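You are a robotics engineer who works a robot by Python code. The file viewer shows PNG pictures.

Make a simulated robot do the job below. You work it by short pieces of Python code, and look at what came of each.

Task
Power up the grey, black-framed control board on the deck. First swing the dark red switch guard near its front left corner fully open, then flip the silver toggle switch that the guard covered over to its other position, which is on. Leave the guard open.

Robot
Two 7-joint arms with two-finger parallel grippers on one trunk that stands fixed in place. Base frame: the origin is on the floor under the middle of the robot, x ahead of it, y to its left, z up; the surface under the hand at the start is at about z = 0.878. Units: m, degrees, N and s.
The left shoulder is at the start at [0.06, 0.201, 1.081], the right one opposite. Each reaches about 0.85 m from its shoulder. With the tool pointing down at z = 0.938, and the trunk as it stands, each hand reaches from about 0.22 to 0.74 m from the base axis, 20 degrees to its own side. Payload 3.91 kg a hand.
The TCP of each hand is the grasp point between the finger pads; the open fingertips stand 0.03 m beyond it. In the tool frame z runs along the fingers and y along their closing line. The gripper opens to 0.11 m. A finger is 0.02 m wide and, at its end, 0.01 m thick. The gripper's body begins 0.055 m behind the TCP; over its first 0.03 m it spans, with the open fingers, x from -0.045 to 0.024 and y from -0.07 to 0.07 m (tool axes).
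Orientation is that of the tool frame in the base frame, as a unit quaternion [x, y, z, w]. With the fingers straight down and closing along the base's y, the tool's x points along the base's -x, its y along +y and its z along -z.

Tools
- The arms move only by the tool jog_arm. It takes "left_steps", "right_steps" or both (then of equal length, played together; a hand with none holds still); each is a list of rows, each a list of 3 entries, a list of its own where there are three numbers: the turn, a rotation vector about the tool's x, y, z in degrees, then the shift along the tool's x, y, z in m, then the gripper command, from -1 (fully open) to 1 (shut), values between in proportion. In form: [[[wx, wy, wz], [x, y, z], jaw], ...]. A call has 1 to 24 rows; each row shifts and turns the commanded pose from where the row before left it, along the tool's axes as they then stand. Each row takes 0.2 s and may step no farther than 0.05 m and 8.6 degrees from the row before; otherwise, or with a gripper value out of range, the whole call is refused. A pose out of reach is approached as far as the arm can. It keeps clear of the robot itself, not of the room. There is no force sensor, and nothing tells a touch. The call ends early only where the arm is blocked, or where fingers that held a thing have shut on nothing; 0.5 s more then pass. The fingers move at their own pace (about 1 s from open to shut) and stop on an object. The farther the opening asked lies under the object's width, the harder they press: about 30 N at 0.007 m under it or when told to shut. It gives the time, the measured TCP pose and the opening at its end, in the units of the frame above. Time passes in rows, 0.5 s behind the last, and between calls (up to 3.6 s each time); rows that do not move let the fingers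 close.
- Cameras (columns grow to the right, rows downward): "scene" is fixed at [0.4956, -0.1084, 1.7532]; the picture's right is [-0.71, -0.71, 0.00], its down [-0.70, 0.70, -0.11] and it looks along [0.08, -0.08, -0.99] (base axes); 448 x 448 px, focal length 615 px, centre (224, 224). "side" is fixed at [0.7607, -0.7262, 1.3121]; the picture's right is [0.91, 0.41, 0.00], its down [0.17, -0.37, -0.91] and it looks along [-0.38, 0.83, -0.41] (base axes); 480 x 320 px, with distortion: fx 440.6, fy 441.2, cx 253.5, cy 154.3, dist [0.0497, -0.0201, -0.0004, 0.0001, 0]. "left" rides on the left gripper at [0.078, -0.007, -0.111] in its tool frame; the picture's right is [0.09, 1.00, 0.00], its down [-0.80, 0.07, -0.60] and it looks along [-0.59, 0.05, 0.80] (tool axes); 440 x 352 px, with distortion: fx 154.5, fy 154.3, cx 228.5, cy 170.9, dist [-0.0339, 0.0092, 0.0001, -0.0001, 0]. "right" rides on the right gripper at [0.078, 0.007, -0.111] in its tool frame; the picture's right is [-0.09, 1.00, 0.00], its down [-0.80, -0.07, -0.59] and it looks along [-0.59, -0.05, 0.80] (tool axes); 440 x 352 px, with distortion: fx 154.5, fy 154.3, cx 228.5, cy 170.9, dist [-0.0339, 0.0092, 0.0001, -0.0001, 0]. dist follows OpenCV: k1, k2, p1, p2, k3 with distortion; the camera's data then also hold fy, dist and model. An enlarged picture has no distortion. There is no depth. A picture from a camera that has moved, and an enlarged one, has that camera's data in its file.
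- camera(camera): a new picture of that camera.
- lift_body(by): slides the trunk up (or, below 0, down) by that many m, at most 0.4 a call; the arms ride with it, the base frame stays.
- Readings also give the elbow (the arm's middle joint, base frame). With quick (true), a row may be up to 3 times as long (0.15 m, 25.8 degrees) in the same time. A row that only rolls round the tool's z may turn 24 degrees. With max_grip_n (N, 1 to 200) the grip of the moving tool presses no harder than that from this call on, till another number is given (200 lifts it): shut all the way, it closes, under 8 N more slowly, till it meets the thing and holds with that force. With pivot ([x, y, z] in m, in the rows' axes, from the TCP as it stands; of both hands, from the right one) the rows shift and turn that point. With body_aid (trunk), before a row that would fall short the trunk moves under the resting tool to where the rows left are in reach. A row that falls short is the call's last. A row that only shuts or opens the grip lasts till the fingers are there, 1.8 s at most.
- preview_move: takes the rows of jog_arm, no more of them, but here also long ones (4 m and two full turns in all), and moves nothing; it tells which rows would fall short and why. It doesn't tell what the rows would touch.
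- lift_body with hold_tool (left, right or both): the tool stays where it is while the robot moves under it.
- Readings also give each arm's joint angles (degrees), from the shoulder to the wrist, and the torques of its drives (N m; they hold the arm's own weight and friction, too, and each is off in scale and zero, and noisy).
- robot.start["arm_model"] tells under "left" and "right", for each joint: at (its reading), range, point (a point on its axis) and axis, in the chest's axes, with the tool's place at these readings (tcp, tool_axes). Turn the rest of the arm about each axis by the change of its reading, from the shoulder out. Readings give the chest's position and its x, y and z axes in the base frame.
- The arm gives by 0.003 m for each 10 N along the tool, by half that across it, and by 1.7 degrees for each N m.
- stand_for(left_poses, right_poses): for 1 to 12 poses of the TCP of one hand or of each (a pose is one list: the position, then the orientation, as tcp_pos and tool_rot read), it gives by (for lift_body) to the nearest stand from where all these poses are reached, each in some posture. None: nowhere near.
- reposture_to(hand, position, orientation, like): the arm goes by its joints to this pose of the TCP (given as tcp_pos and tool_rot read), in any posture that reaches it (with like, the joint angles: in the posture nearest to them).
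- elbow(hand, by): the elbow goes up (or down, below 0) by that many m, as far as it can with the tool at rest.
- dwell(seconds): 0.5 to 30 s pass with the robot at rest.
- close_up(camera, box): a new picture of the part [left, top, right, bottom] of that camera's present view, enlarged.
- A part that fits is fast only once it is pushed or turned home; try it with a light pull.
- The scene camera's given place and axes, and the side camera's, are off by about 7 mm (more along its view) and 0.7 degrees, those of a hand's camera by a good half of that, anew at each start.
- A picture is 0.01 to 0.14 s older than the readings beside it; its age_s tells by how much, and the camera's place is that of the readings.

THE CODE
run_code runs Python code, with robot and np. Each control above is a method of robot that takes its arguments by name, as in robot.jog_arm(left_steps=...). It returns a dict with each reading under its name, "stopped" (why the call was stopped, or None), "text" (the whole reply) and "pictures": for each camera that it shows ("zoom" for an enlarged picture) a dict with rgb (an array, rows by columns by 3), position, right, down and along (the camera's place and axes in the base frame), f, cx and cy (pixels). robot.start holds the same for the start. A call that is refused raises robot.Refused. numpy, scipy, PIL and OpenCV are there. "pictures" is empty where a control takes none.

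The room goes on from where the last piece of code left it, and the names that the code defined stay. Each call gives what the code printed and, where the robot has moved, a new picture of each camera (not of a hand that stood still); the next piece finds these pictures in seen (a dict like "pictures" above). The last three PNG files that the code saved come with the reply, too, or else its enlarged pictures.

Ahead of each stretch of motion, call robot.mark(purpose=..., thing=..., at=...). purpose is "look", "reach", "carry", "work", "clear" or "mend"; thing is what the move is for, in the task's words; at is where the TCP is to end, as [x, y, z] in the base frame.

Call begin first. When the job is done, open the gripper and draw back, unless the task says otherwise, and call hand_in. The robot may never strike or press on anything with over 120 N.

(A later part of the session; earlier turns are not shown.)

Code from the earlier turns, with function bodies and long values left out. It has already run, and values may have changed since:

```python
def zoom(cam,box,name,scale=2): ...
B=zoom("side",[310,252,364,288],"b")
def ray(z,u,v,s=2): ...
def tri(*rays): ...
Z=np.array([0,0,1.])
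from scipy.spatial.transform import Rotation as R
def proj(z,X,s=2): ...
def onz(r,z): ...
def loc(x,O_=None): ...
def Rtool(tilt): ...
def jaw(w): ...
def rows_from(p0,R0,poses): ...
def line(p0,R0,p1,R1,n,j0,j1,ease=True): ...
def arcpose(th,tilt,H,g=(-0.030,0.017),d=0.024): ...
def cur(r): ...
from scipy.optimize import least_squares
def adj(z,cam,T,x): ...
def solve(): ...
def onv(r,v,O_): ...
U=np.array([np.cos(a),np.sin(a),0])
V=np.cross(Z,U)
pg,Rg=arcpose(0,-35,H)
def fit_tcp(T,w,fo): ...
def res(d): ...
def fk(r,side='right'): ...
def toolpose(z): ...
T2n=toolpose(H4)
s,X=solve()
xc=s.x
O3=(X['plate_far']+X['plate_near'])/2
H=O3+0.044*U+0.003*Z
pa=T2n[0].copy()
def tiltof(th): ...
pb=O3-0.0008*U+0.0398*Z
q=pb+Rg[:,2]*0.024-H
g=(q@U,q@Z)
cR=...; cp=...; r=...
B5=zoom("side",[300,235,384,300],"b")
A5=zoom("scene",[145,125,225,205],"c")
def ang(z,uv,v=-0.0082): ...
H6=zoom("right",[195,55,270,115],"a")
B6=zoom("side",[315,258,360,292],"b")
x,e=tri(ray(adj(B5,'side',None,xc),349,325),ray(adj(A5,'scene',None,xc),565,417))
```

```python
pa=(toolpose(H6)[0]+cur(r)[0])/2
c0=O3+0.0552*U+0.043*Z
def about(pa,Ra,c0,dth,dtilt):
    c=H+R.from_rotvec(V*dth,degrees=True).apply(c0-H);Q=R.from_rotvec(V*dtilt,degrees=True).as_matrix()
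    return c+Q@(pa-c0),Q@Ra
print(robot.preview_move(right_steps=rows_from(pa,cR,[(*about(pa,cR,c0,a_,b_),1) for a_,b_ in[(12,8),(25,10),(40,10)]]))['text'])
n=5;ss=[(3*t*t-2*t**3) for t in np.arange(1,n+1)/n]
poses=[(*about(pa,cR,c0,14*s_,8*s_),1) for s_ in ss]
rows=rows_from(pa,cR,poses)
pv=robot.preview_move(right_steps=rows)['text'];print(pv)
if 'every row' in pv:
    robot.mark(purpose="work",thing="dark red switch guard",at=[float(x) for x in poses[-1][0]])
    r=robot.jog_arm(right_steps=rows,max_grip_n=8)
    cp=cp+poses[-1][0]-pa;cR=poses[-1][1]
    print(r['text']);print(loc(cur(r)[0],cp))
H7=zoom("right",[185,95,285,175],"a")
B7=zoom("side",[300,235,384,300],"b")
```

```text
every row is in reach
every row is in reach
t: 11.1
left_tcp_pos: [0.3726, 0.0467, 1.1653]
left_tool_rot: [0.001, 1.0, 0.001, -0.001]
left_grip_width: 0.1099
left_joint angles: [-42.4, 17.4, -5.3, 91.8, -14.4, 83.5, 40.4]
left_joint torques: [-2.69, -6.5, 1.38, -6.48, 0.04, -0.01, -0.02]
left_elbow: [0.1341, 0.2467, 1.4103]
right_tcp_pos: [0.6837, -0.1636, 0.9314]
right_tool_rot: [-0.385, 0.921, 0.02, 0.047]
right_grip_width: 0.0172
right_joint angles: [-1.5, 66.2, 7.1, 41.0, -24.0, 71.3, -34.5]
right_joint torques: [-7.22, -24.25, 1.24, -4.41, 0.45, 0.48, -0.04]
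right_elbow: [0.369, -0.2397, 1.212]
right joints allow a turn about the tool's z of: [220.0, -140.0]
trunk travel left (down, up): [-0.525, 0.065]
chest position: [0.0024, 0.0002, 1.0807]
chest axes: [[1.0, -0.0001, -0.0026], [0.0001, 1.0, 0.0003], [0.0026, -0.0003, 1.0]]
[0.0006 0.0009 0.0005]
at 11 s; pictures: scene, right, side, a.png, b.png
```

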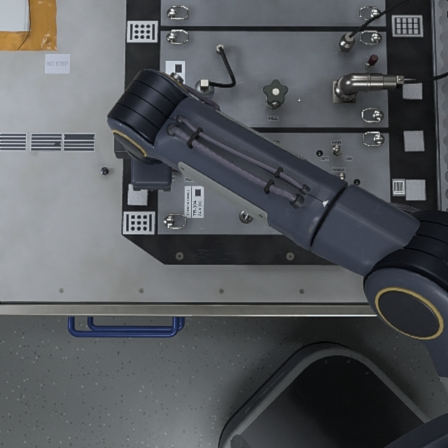

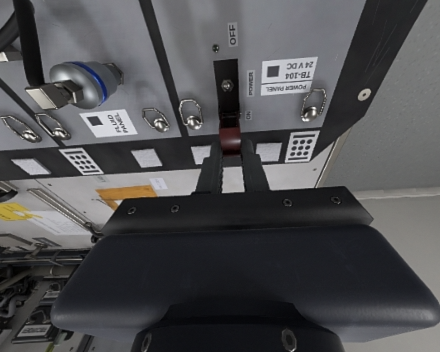

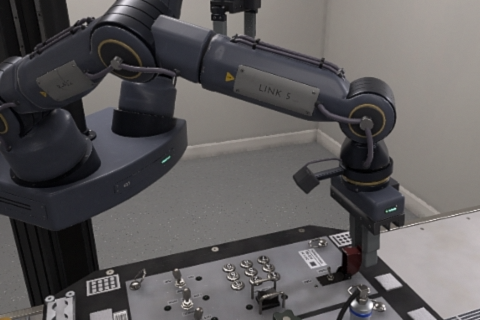

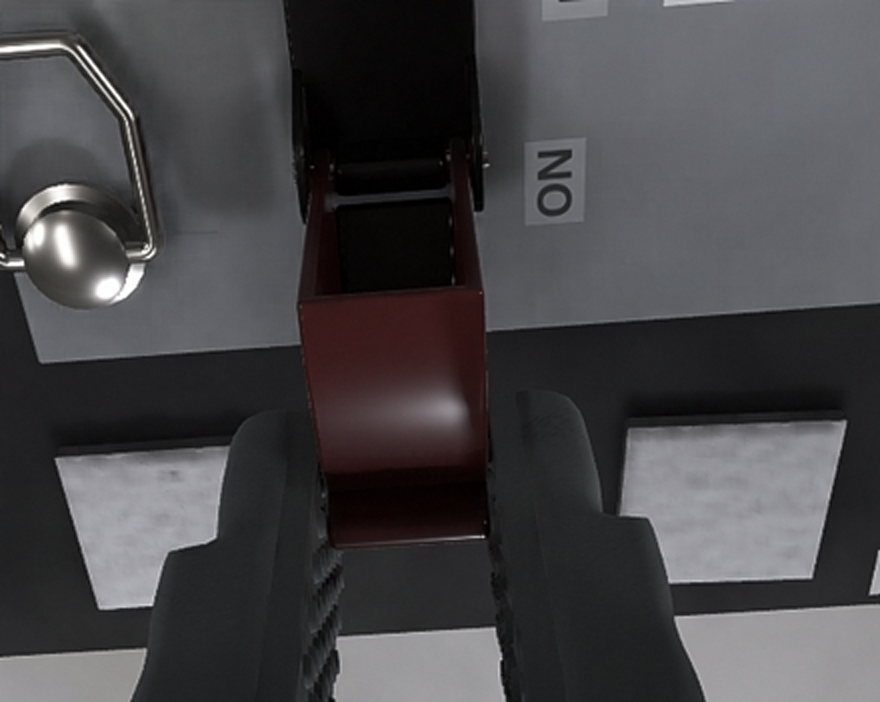

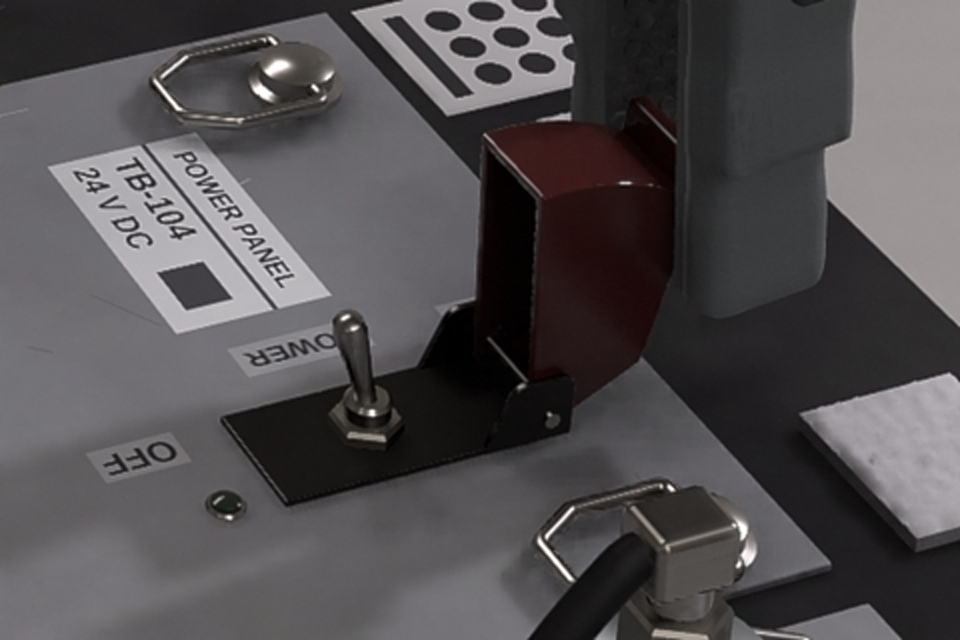

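```python
print('now',ang(B7,(540,198)),ang(B7,(641,356)))
def swing(dth,dtilt,th_now,z,n=3):
    global cp,cR,r
    pa=(toolpose(z)[0]+cur(r)[0])/2
    c=H+R.from_rotvec(V*(th_now-70),degrees=True).apply(c0-H)
    ss=[(3*t*t-2*t**3) for t in np.arange(1,n+1)/n]
    poses=[(*about(pa,cR,c,dth*s_,dtilt*s_),1) for s_ in ss]
    rows=rows_from(pa,cR,poses)
    pv=robot.preview_move(right_steps=rows)['text'];print(pv)
    if 'every row' in pv:
        robot.mark(purpose="work",thing="dark red switch guard",at=[float(x) for x in poses[-1][0]])
        r=robot.jog_arm(right_steps=rows,max_grip_n=7)
        cp=cp+poses[-1][0]-pa;cR=poses[-1][1]
        print(r['stopped'],r['right_grip_width'],r['right_joint angles'],r['right_joint torques'],loc(cur(r)[0],cp),loc(cur(r)[0],O3))
swing(11,1,84,H7)
H8=zoom("right",[185,95,285,175],"a")
B8=zoom("side",[300,235,384,300],"b")
```

```text
now (np.float64(83.4), np.float64(0.0403), array([ 0.0393, -0.0082,  0.043 ])) (np.float64(161.8), np.float64(0.0175), array([ 0.0606, -0.0082,  0.0085]))
every row is in reach
None 0.0168 [-2.4, 68.7, 6.7, 37.0, -24.2, 73.8, -34.5] [-8.1, -24.2, 2.36, -5.01, 0.81, -0.59, -0.05] [-0.0013  0.0003  0.0016] [0.075  0.0003 0.048 ]
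at 12 s; pictures: scene, right, side, a.png, b.png
```

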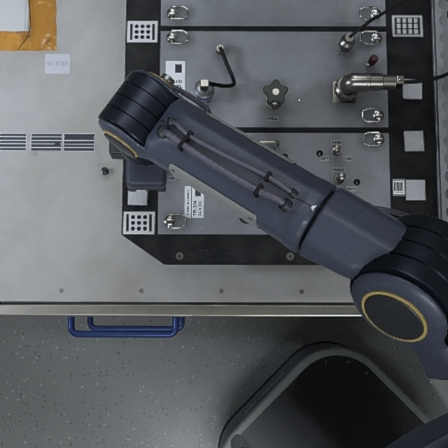

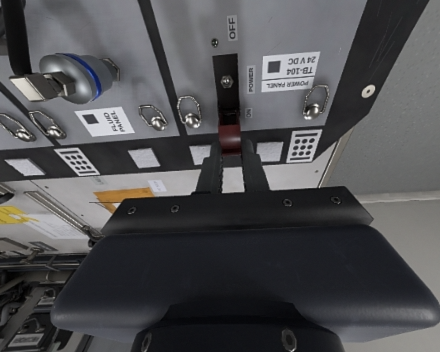

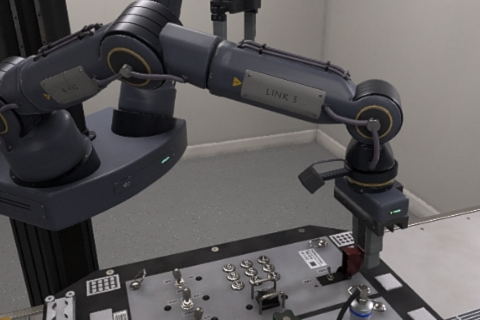

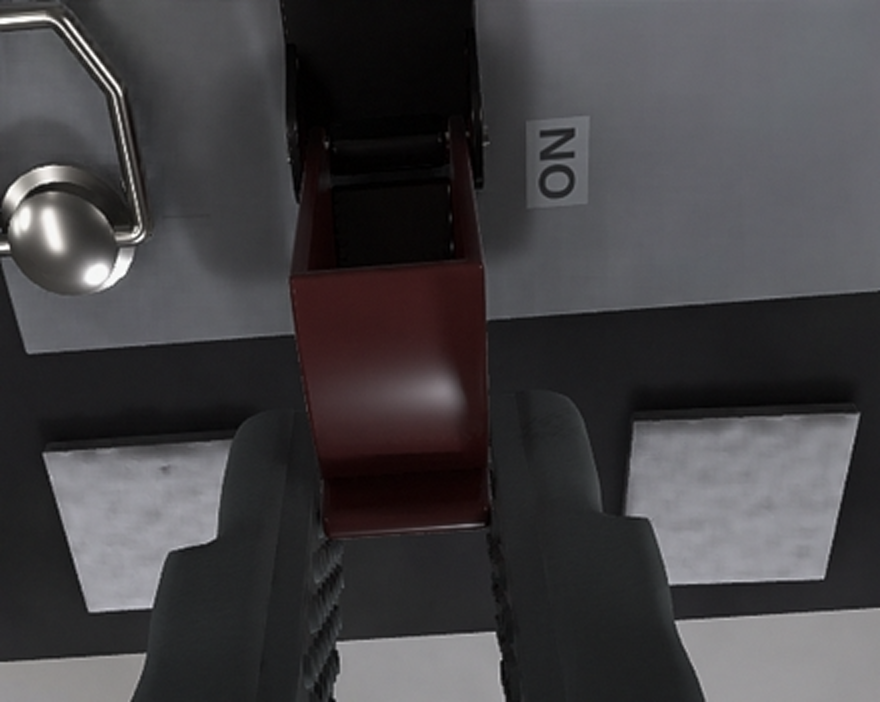

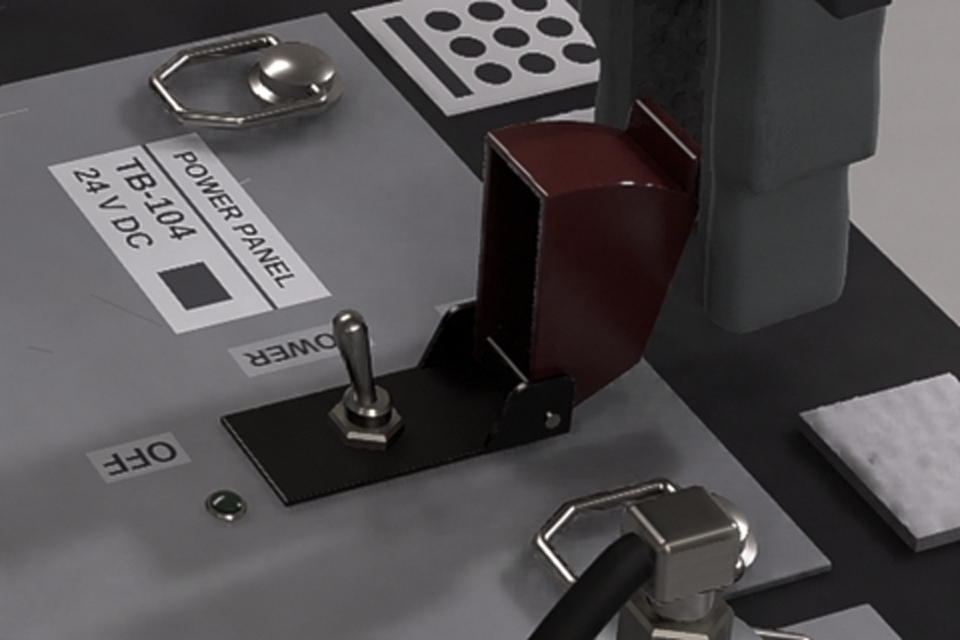

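```python
print('now',ang(B8,(545,197)))
def edgepose(u,z,tilt):
    Rt=Rtool(tilt);return O3+u*U+z*Z-Rt@np.array([-0.01,0,0.03]),Rt
e0=loc(cp+cR@np.array([-0.01,0,0.03]),O3);t0=-np.degrees(np.arcsin(cR[:,2]@U));print(e0,t0)
ctrl=np.array([[e0[0],e0[2]],[0.08,0.065],[0.003,0.07],[0.004,0.017]])
n=11;poses=[]
for t in np.arange(1,n+1)/n:
    s_=0.6*(3*t*t-2*t**3)+0.4*t
    b=np.array([(1-s_)**3,3*s_*(1-s_)**2,3*s_*s_*(1-s_),s_**3])@ctrl
    poses.append((*edgepose(b[0],b[1],t0+(-18-t0)*s_),jaw(0.036) if b[0]>0.02 else 1));print(b.round(4),poses[-1][2])
robot.mark(purpose="clear",thing="dark red switch guard",at=[float(x) for x in cp])
r=robot.jog_arm(right_steps=[[[0,0,0],[0,0,0],jaw(0.036)]]);print(r['stopped'],r['right_grip_width'],loc(cur(r)[0],cp))
if r['stopped'] is None and r['right_grip_width']>0.03 and np.linalg.norm(cur(r)[0]-cp)<0.004:
    robot.mark(purpose="reach",thing="silver toggle switch",at=[float(x) for x in poses[-1][0]])
    r=robot.jog_arm(right_steps=rows_from(cp,cR,poses),max_grip_n=25)
    cp,cR=poses[-1][:2]
    print(r['text']);print(loc(cur(r)[0],cp))
H9=zoom("right",[185,110,285,190],"a")
B9=zoom("side",[300,235,384,300],"b")
```

```text
now (np.float64(84.6), np.float64(0.0401), array([ 0.0402, -0.0082,  0.043 ]))
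[ 0.0886 -0.      0.0173] -4.409090909090908
[0.0868 0.0242] 0.34545454545454546
[0.0825 0.0332] 0.34545454545454546
[0.0747 0.0423] 0.34545454545454546
[0.0635 0.0498] 0.34545454545454546
[0.0499 0.0542] 0.34545454545454546
[0.0356 0.0546] 0.34545454545454546
[0.0228 0.0509] 0.34545454545454546
[0.013  0.0436] 1
[0.007  0.0342] 1
[0.0044 0.0246] 1
[0.004 0.017] 1
None 0.036 [0.0009 0.002  0.001 ]
t: 16.9
left_tcp_pos: [0.3727, 0.0465, 1.1652]
left_tool_rot: [0.001, 1.0, 0.001, -0.001]
left_grip_width: 0.1099
left_joint angles: [-42.3, 17.6, -5.3, 91.7, -14.4, 83.5, 40.3]
left_joint torques: [-2.9, -7.01, 1.46, -6.37, 0.05, 0.01, 0.01]
left_elbow: [0.1348, 0.2461, 1.4061]
right_tcp_pos: [0.6243, -0.2225, 0.9217]
right_tool_rot: [-0.38, 0.911, 0.06, 0.146]
right_grip_width: 0.0
right_joint angles: [12.0, 49.2, 11.5, 73.3, -19.9, 46.1, -40.6]
right_joint torques: [-5.66, -23.56, 2.09, -5.77, 0.16, -0.22, -0.07]
right_elbow: [0.31, -0.328, 1.2709]
right joints allow a turn about the tool's z of: [250.0, -150.0]
trunk travel left (down, up): [-0.525, 0.065]
chest position: [0.0019, 0.0001, 1.0807]
chest axes: [[1.0, 0.0, -0.002], [0.0, 1.0, 0.0005], [0.002, -0.0005, 1.0]]
[ 0.0013  0.0015 -0.0005]
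at 17 s; pictures: scene, right, side, a.png, b.png
```

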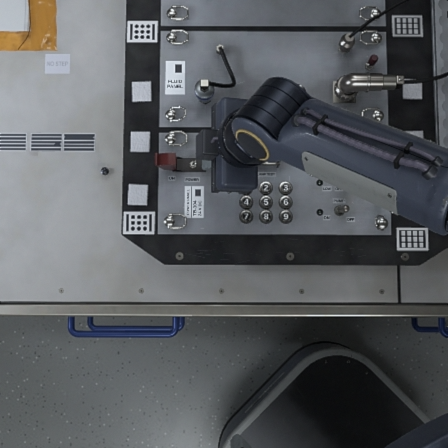

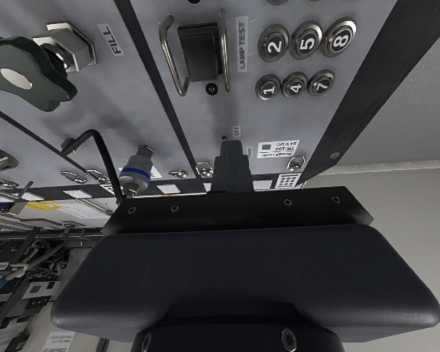

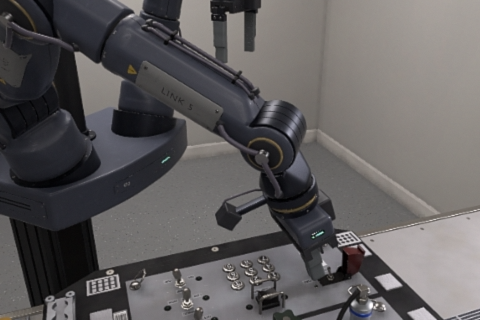

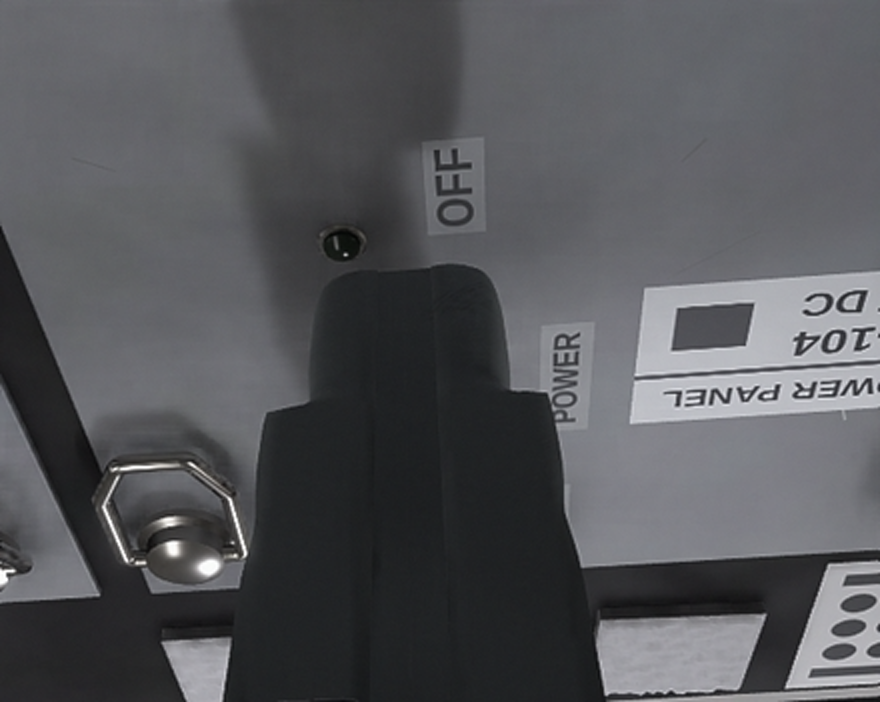

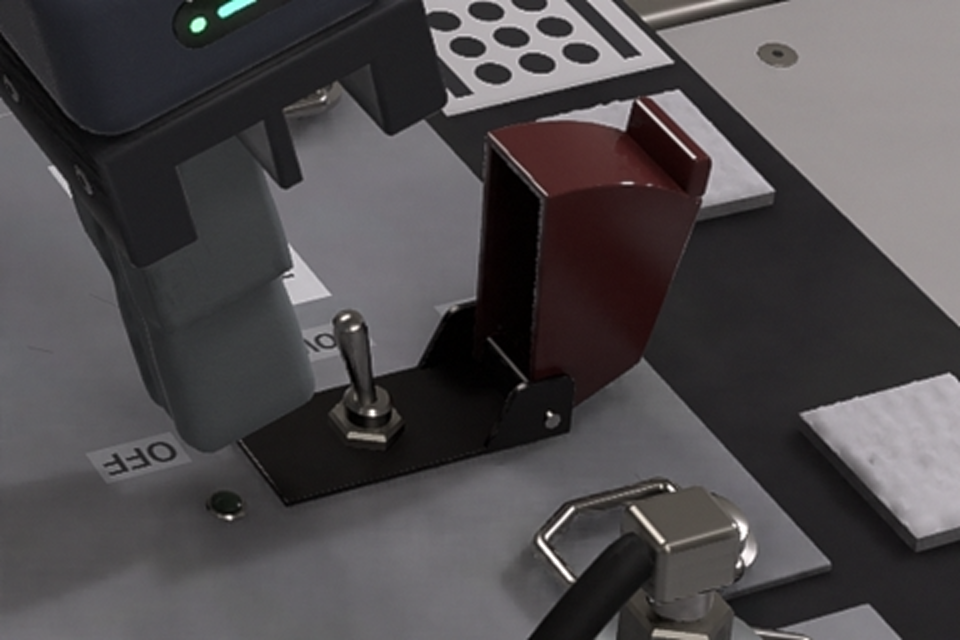

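```python
A9=zoom("scene",[150,130,220,200],"a")
T9=toolpose(H9)
print('edge by camera pose',loc(T9[0]+T9[1]@[-0.01,0,0.03],O3))
Hq=adj(H9,'hand',None,xc)
def res(d):
    o=[proj(Hq,X[k]-d)-uv for k,uv in {'led':(342,246),'label_corner':(645,288),'lab2':(630,424),'off1':(429,236),'sq':(677,308)}.items()]
    for sx,uv in ((-1,(317,398)),(1,(203,458))):
        o.append((proj(adj(B9,'side',None,xc),T9[0]+d+T9[1]@[0.01*sx,-0.01,0.03])-uv)/2)
    return np.concatenate(o)
s=least_squares(res,np.zeros(3),x_scale=0.001);print('edge by pictures',loc(T9[0]+s.x+T9[1]@[-0.01,0,0.03],O3),s.fun.round(1))
for uv in[(313,182),(345,330),(348,372)]: print(ang(B6,uv,0)[2])
```

```text
edge by camera pose [0.0043 0.0009 0.0174]
edge by pictures [0.0044 0.0007 0.0179] [ 0.7 -0.   0.   0.1 -1.5 -0.3  0.2 -0.3  0.2  0.5  1.5 -1.2 -0.8  1.4]
[0.0142 0.     0.0215]
[0.0183 0.     0.0061]
[0.019  0.     0.0018]
at 17 s; pictures: a.png
```

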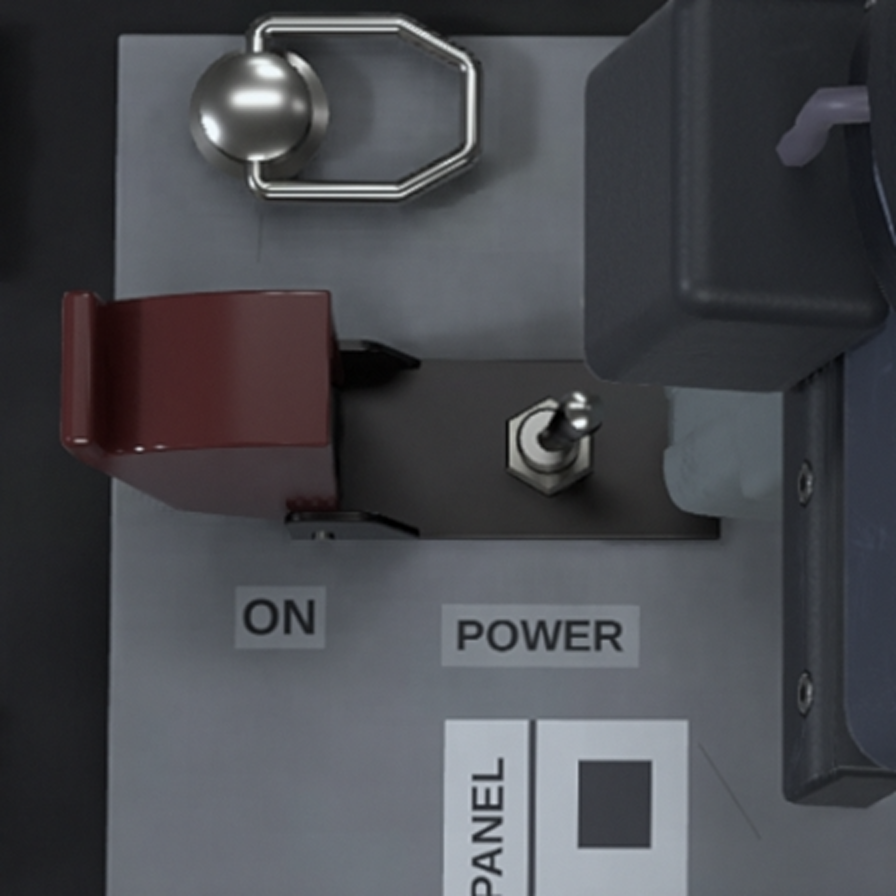

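```python
pe=cp+0.0155*U-0.0005*V-0.0005*Z
robot.mark(purpose="work",thing="silver toggle switch",at=[float(x) for x in pe])
r=robot.jog_arm(right_steps=rows_from(cp,cR,line(cp,cR,pe,cR,6,1,1)));cp=pe
print(r['stopped'],r['right_joint torques'],loc(cur(r)[0],cp))
B10=zoom("side",[300,235,384,300],"b")
A10=zoom("scene",[150,130,220,200],"a")
H10=zoom("right",[185,95,285,175],"c")
```

```text
None [-6.96, -23.67, 3.26, -6.22, 0.36, -0.87, 0.0] [-0.0012  0.0013  0.0002]
at 19 s; pictures: scene, right, side, b.png, a.png, c.png
```

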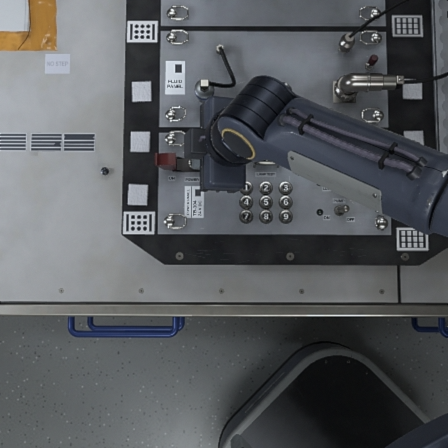

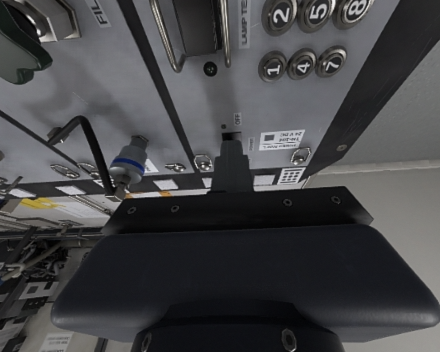

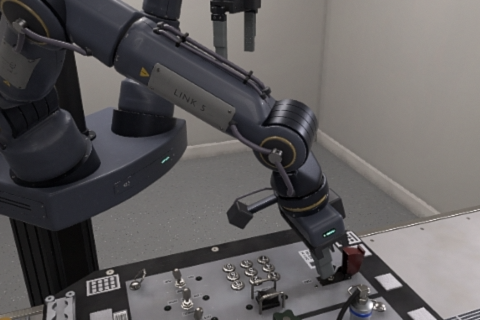

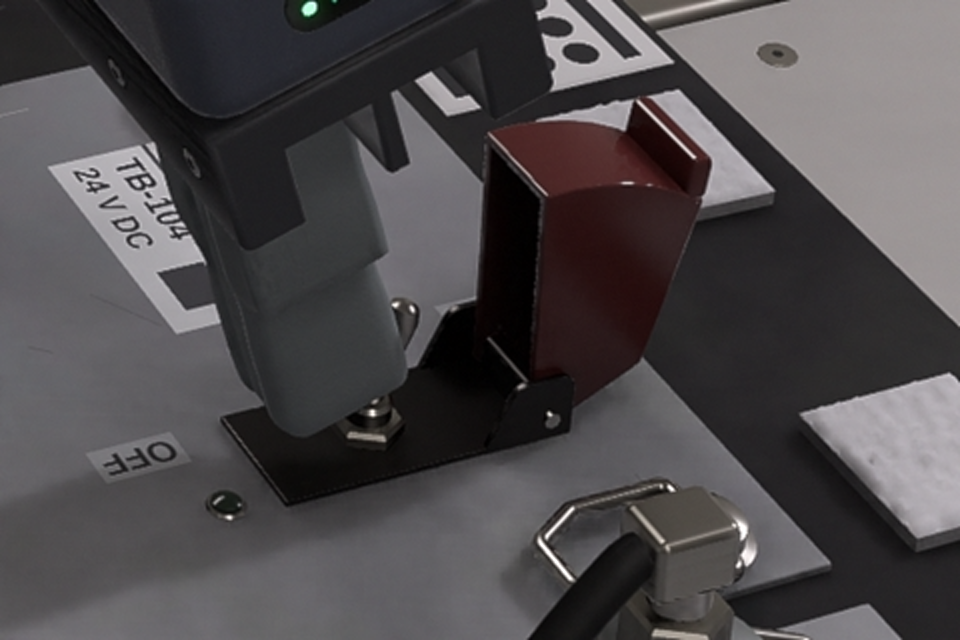

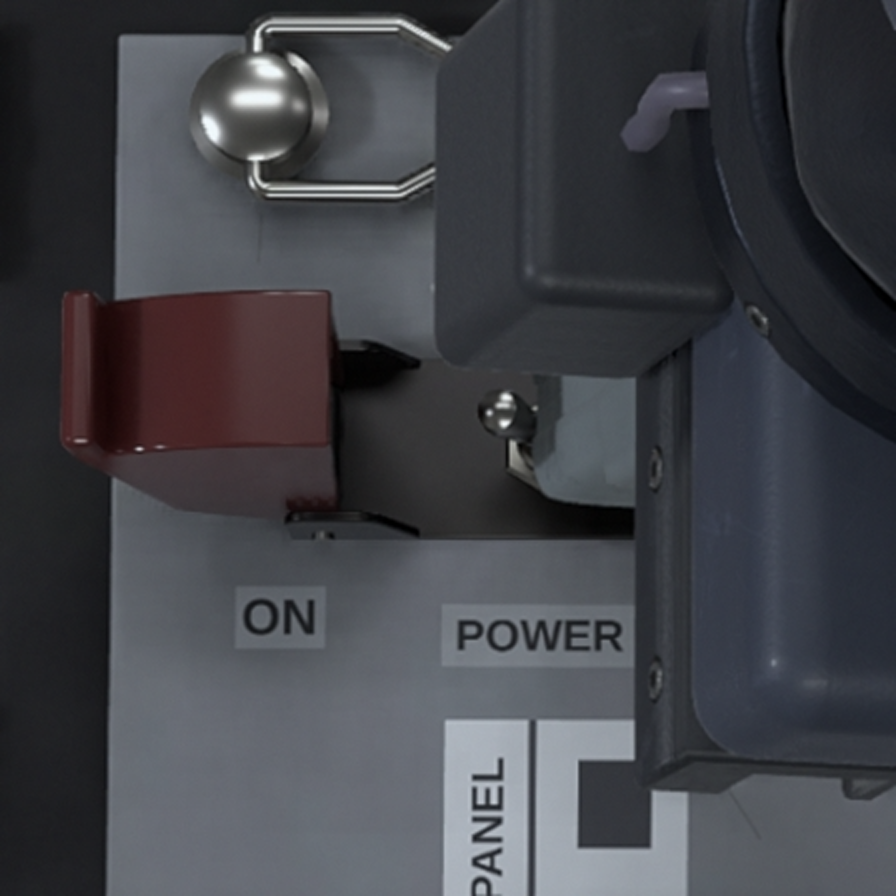

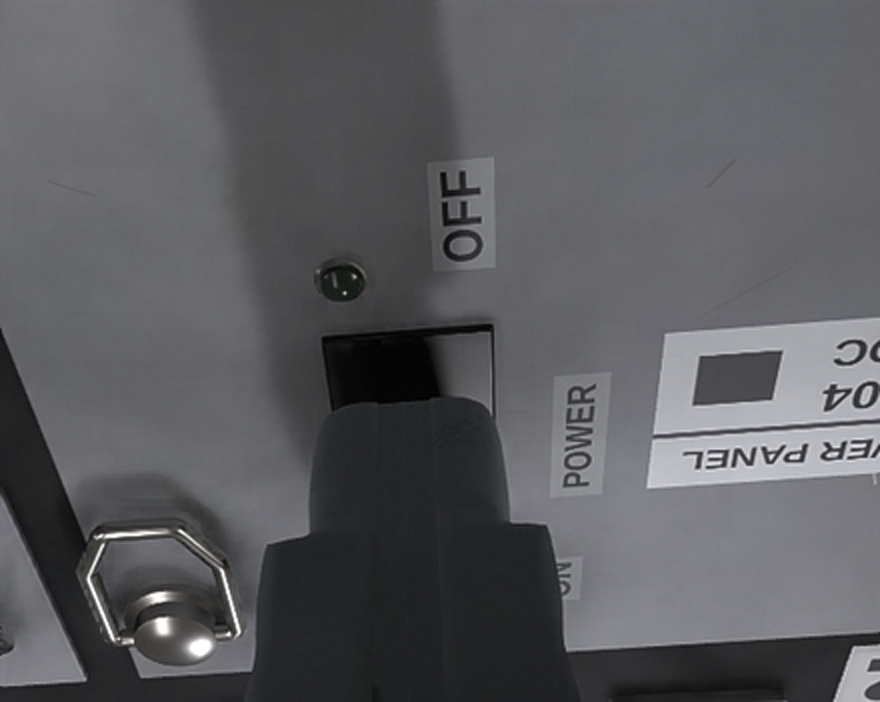

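```python
pe=cp-0.07*U+0.12*Z
ctrl=np.array([cp,cp-0.025*U+0.015*Z,pe]);n=9;poses=[]
for t in np.arange(1,n+1)/n:
    s_=3*t*t-2*t**3
    b=np.array([(1-s_)**2,2*s_*(1-s_),s_*s_])@ctrl
    poses.append((b,cR,1 if b[2]-cp[2]<0.05 else -1))
robot.mark(purpose="clear",thing="silver toggle switch",at=[float(x) for x in pe])
r=robot.jog_arm(right_steps=rows_from(cp,cR,poses));cp=pe
print(r['stopped'],r['right_grip_width'],r['right_tcp_pos'])
B11=zoom("side",[300,235,384,300],"b")
A11=zoom("scene",[150,130,220,200],"a")
C11=zoom("side",[120,200,400,320],"c")
```

```text
None 0.1101 [0.5862, -0.2622, 1.0415]
at 21 s; pictures: scene, right, side, b.png, a.png, c.png
```

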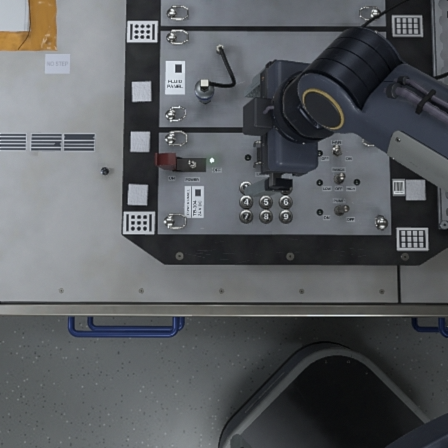

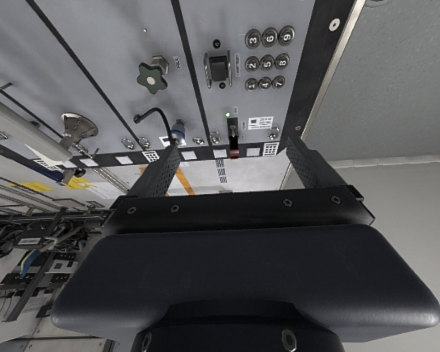

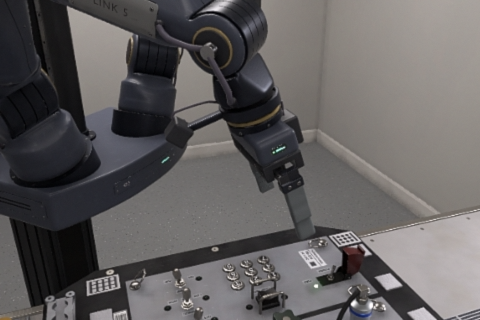

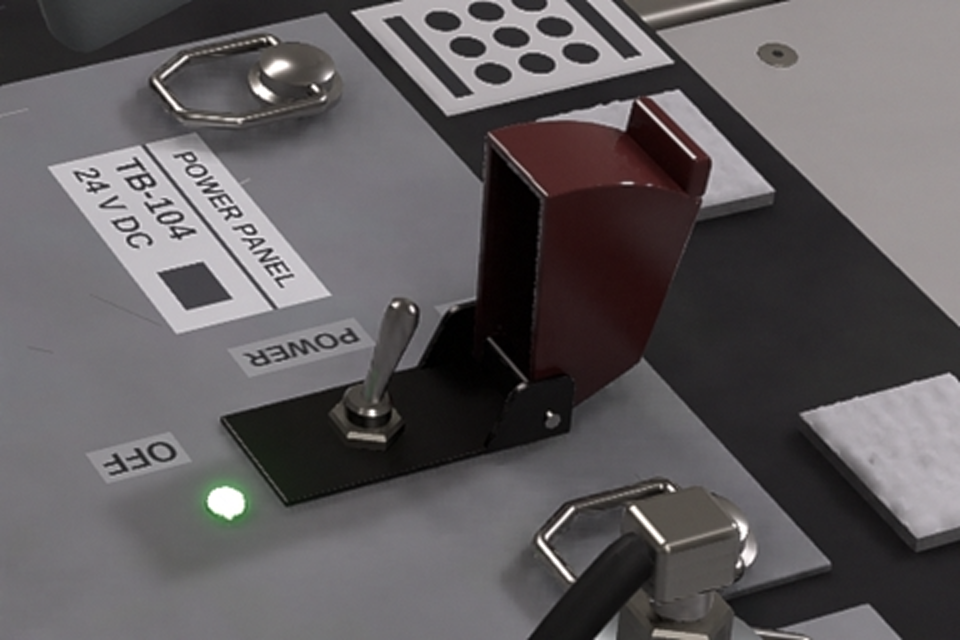

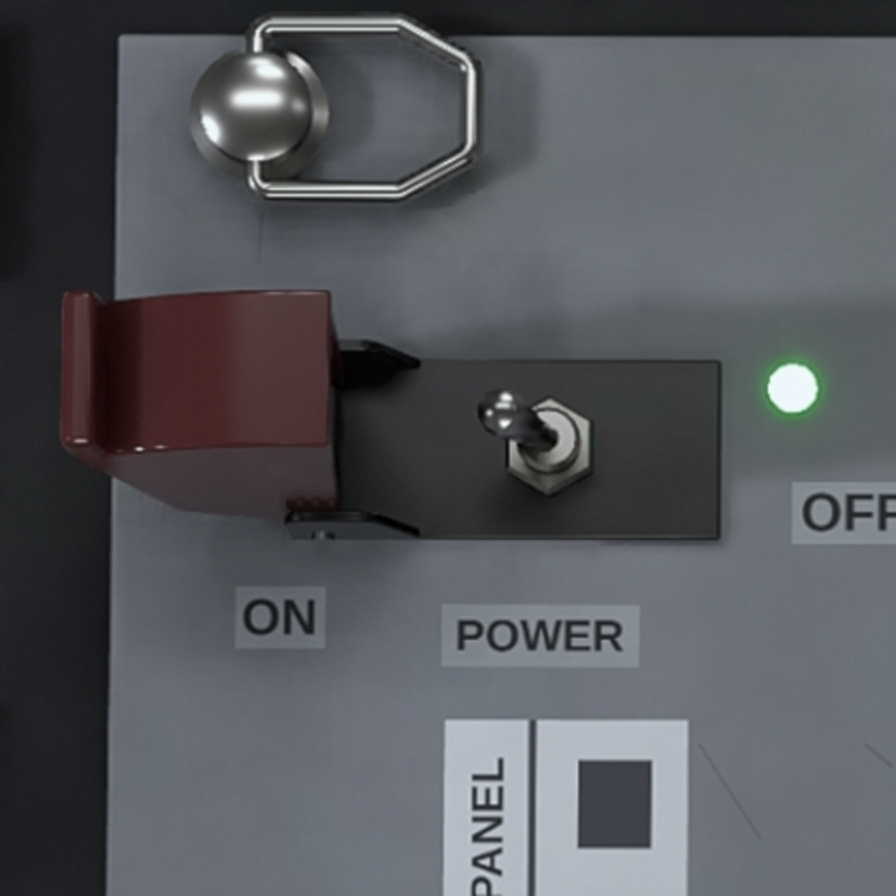

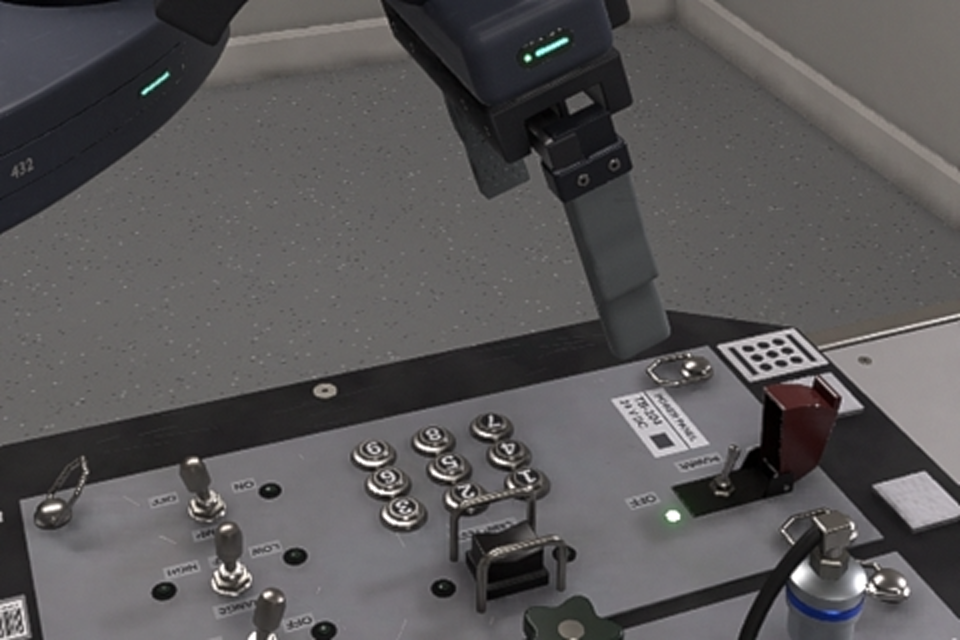

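Request:
hand_in()

```text
Handed in.
```

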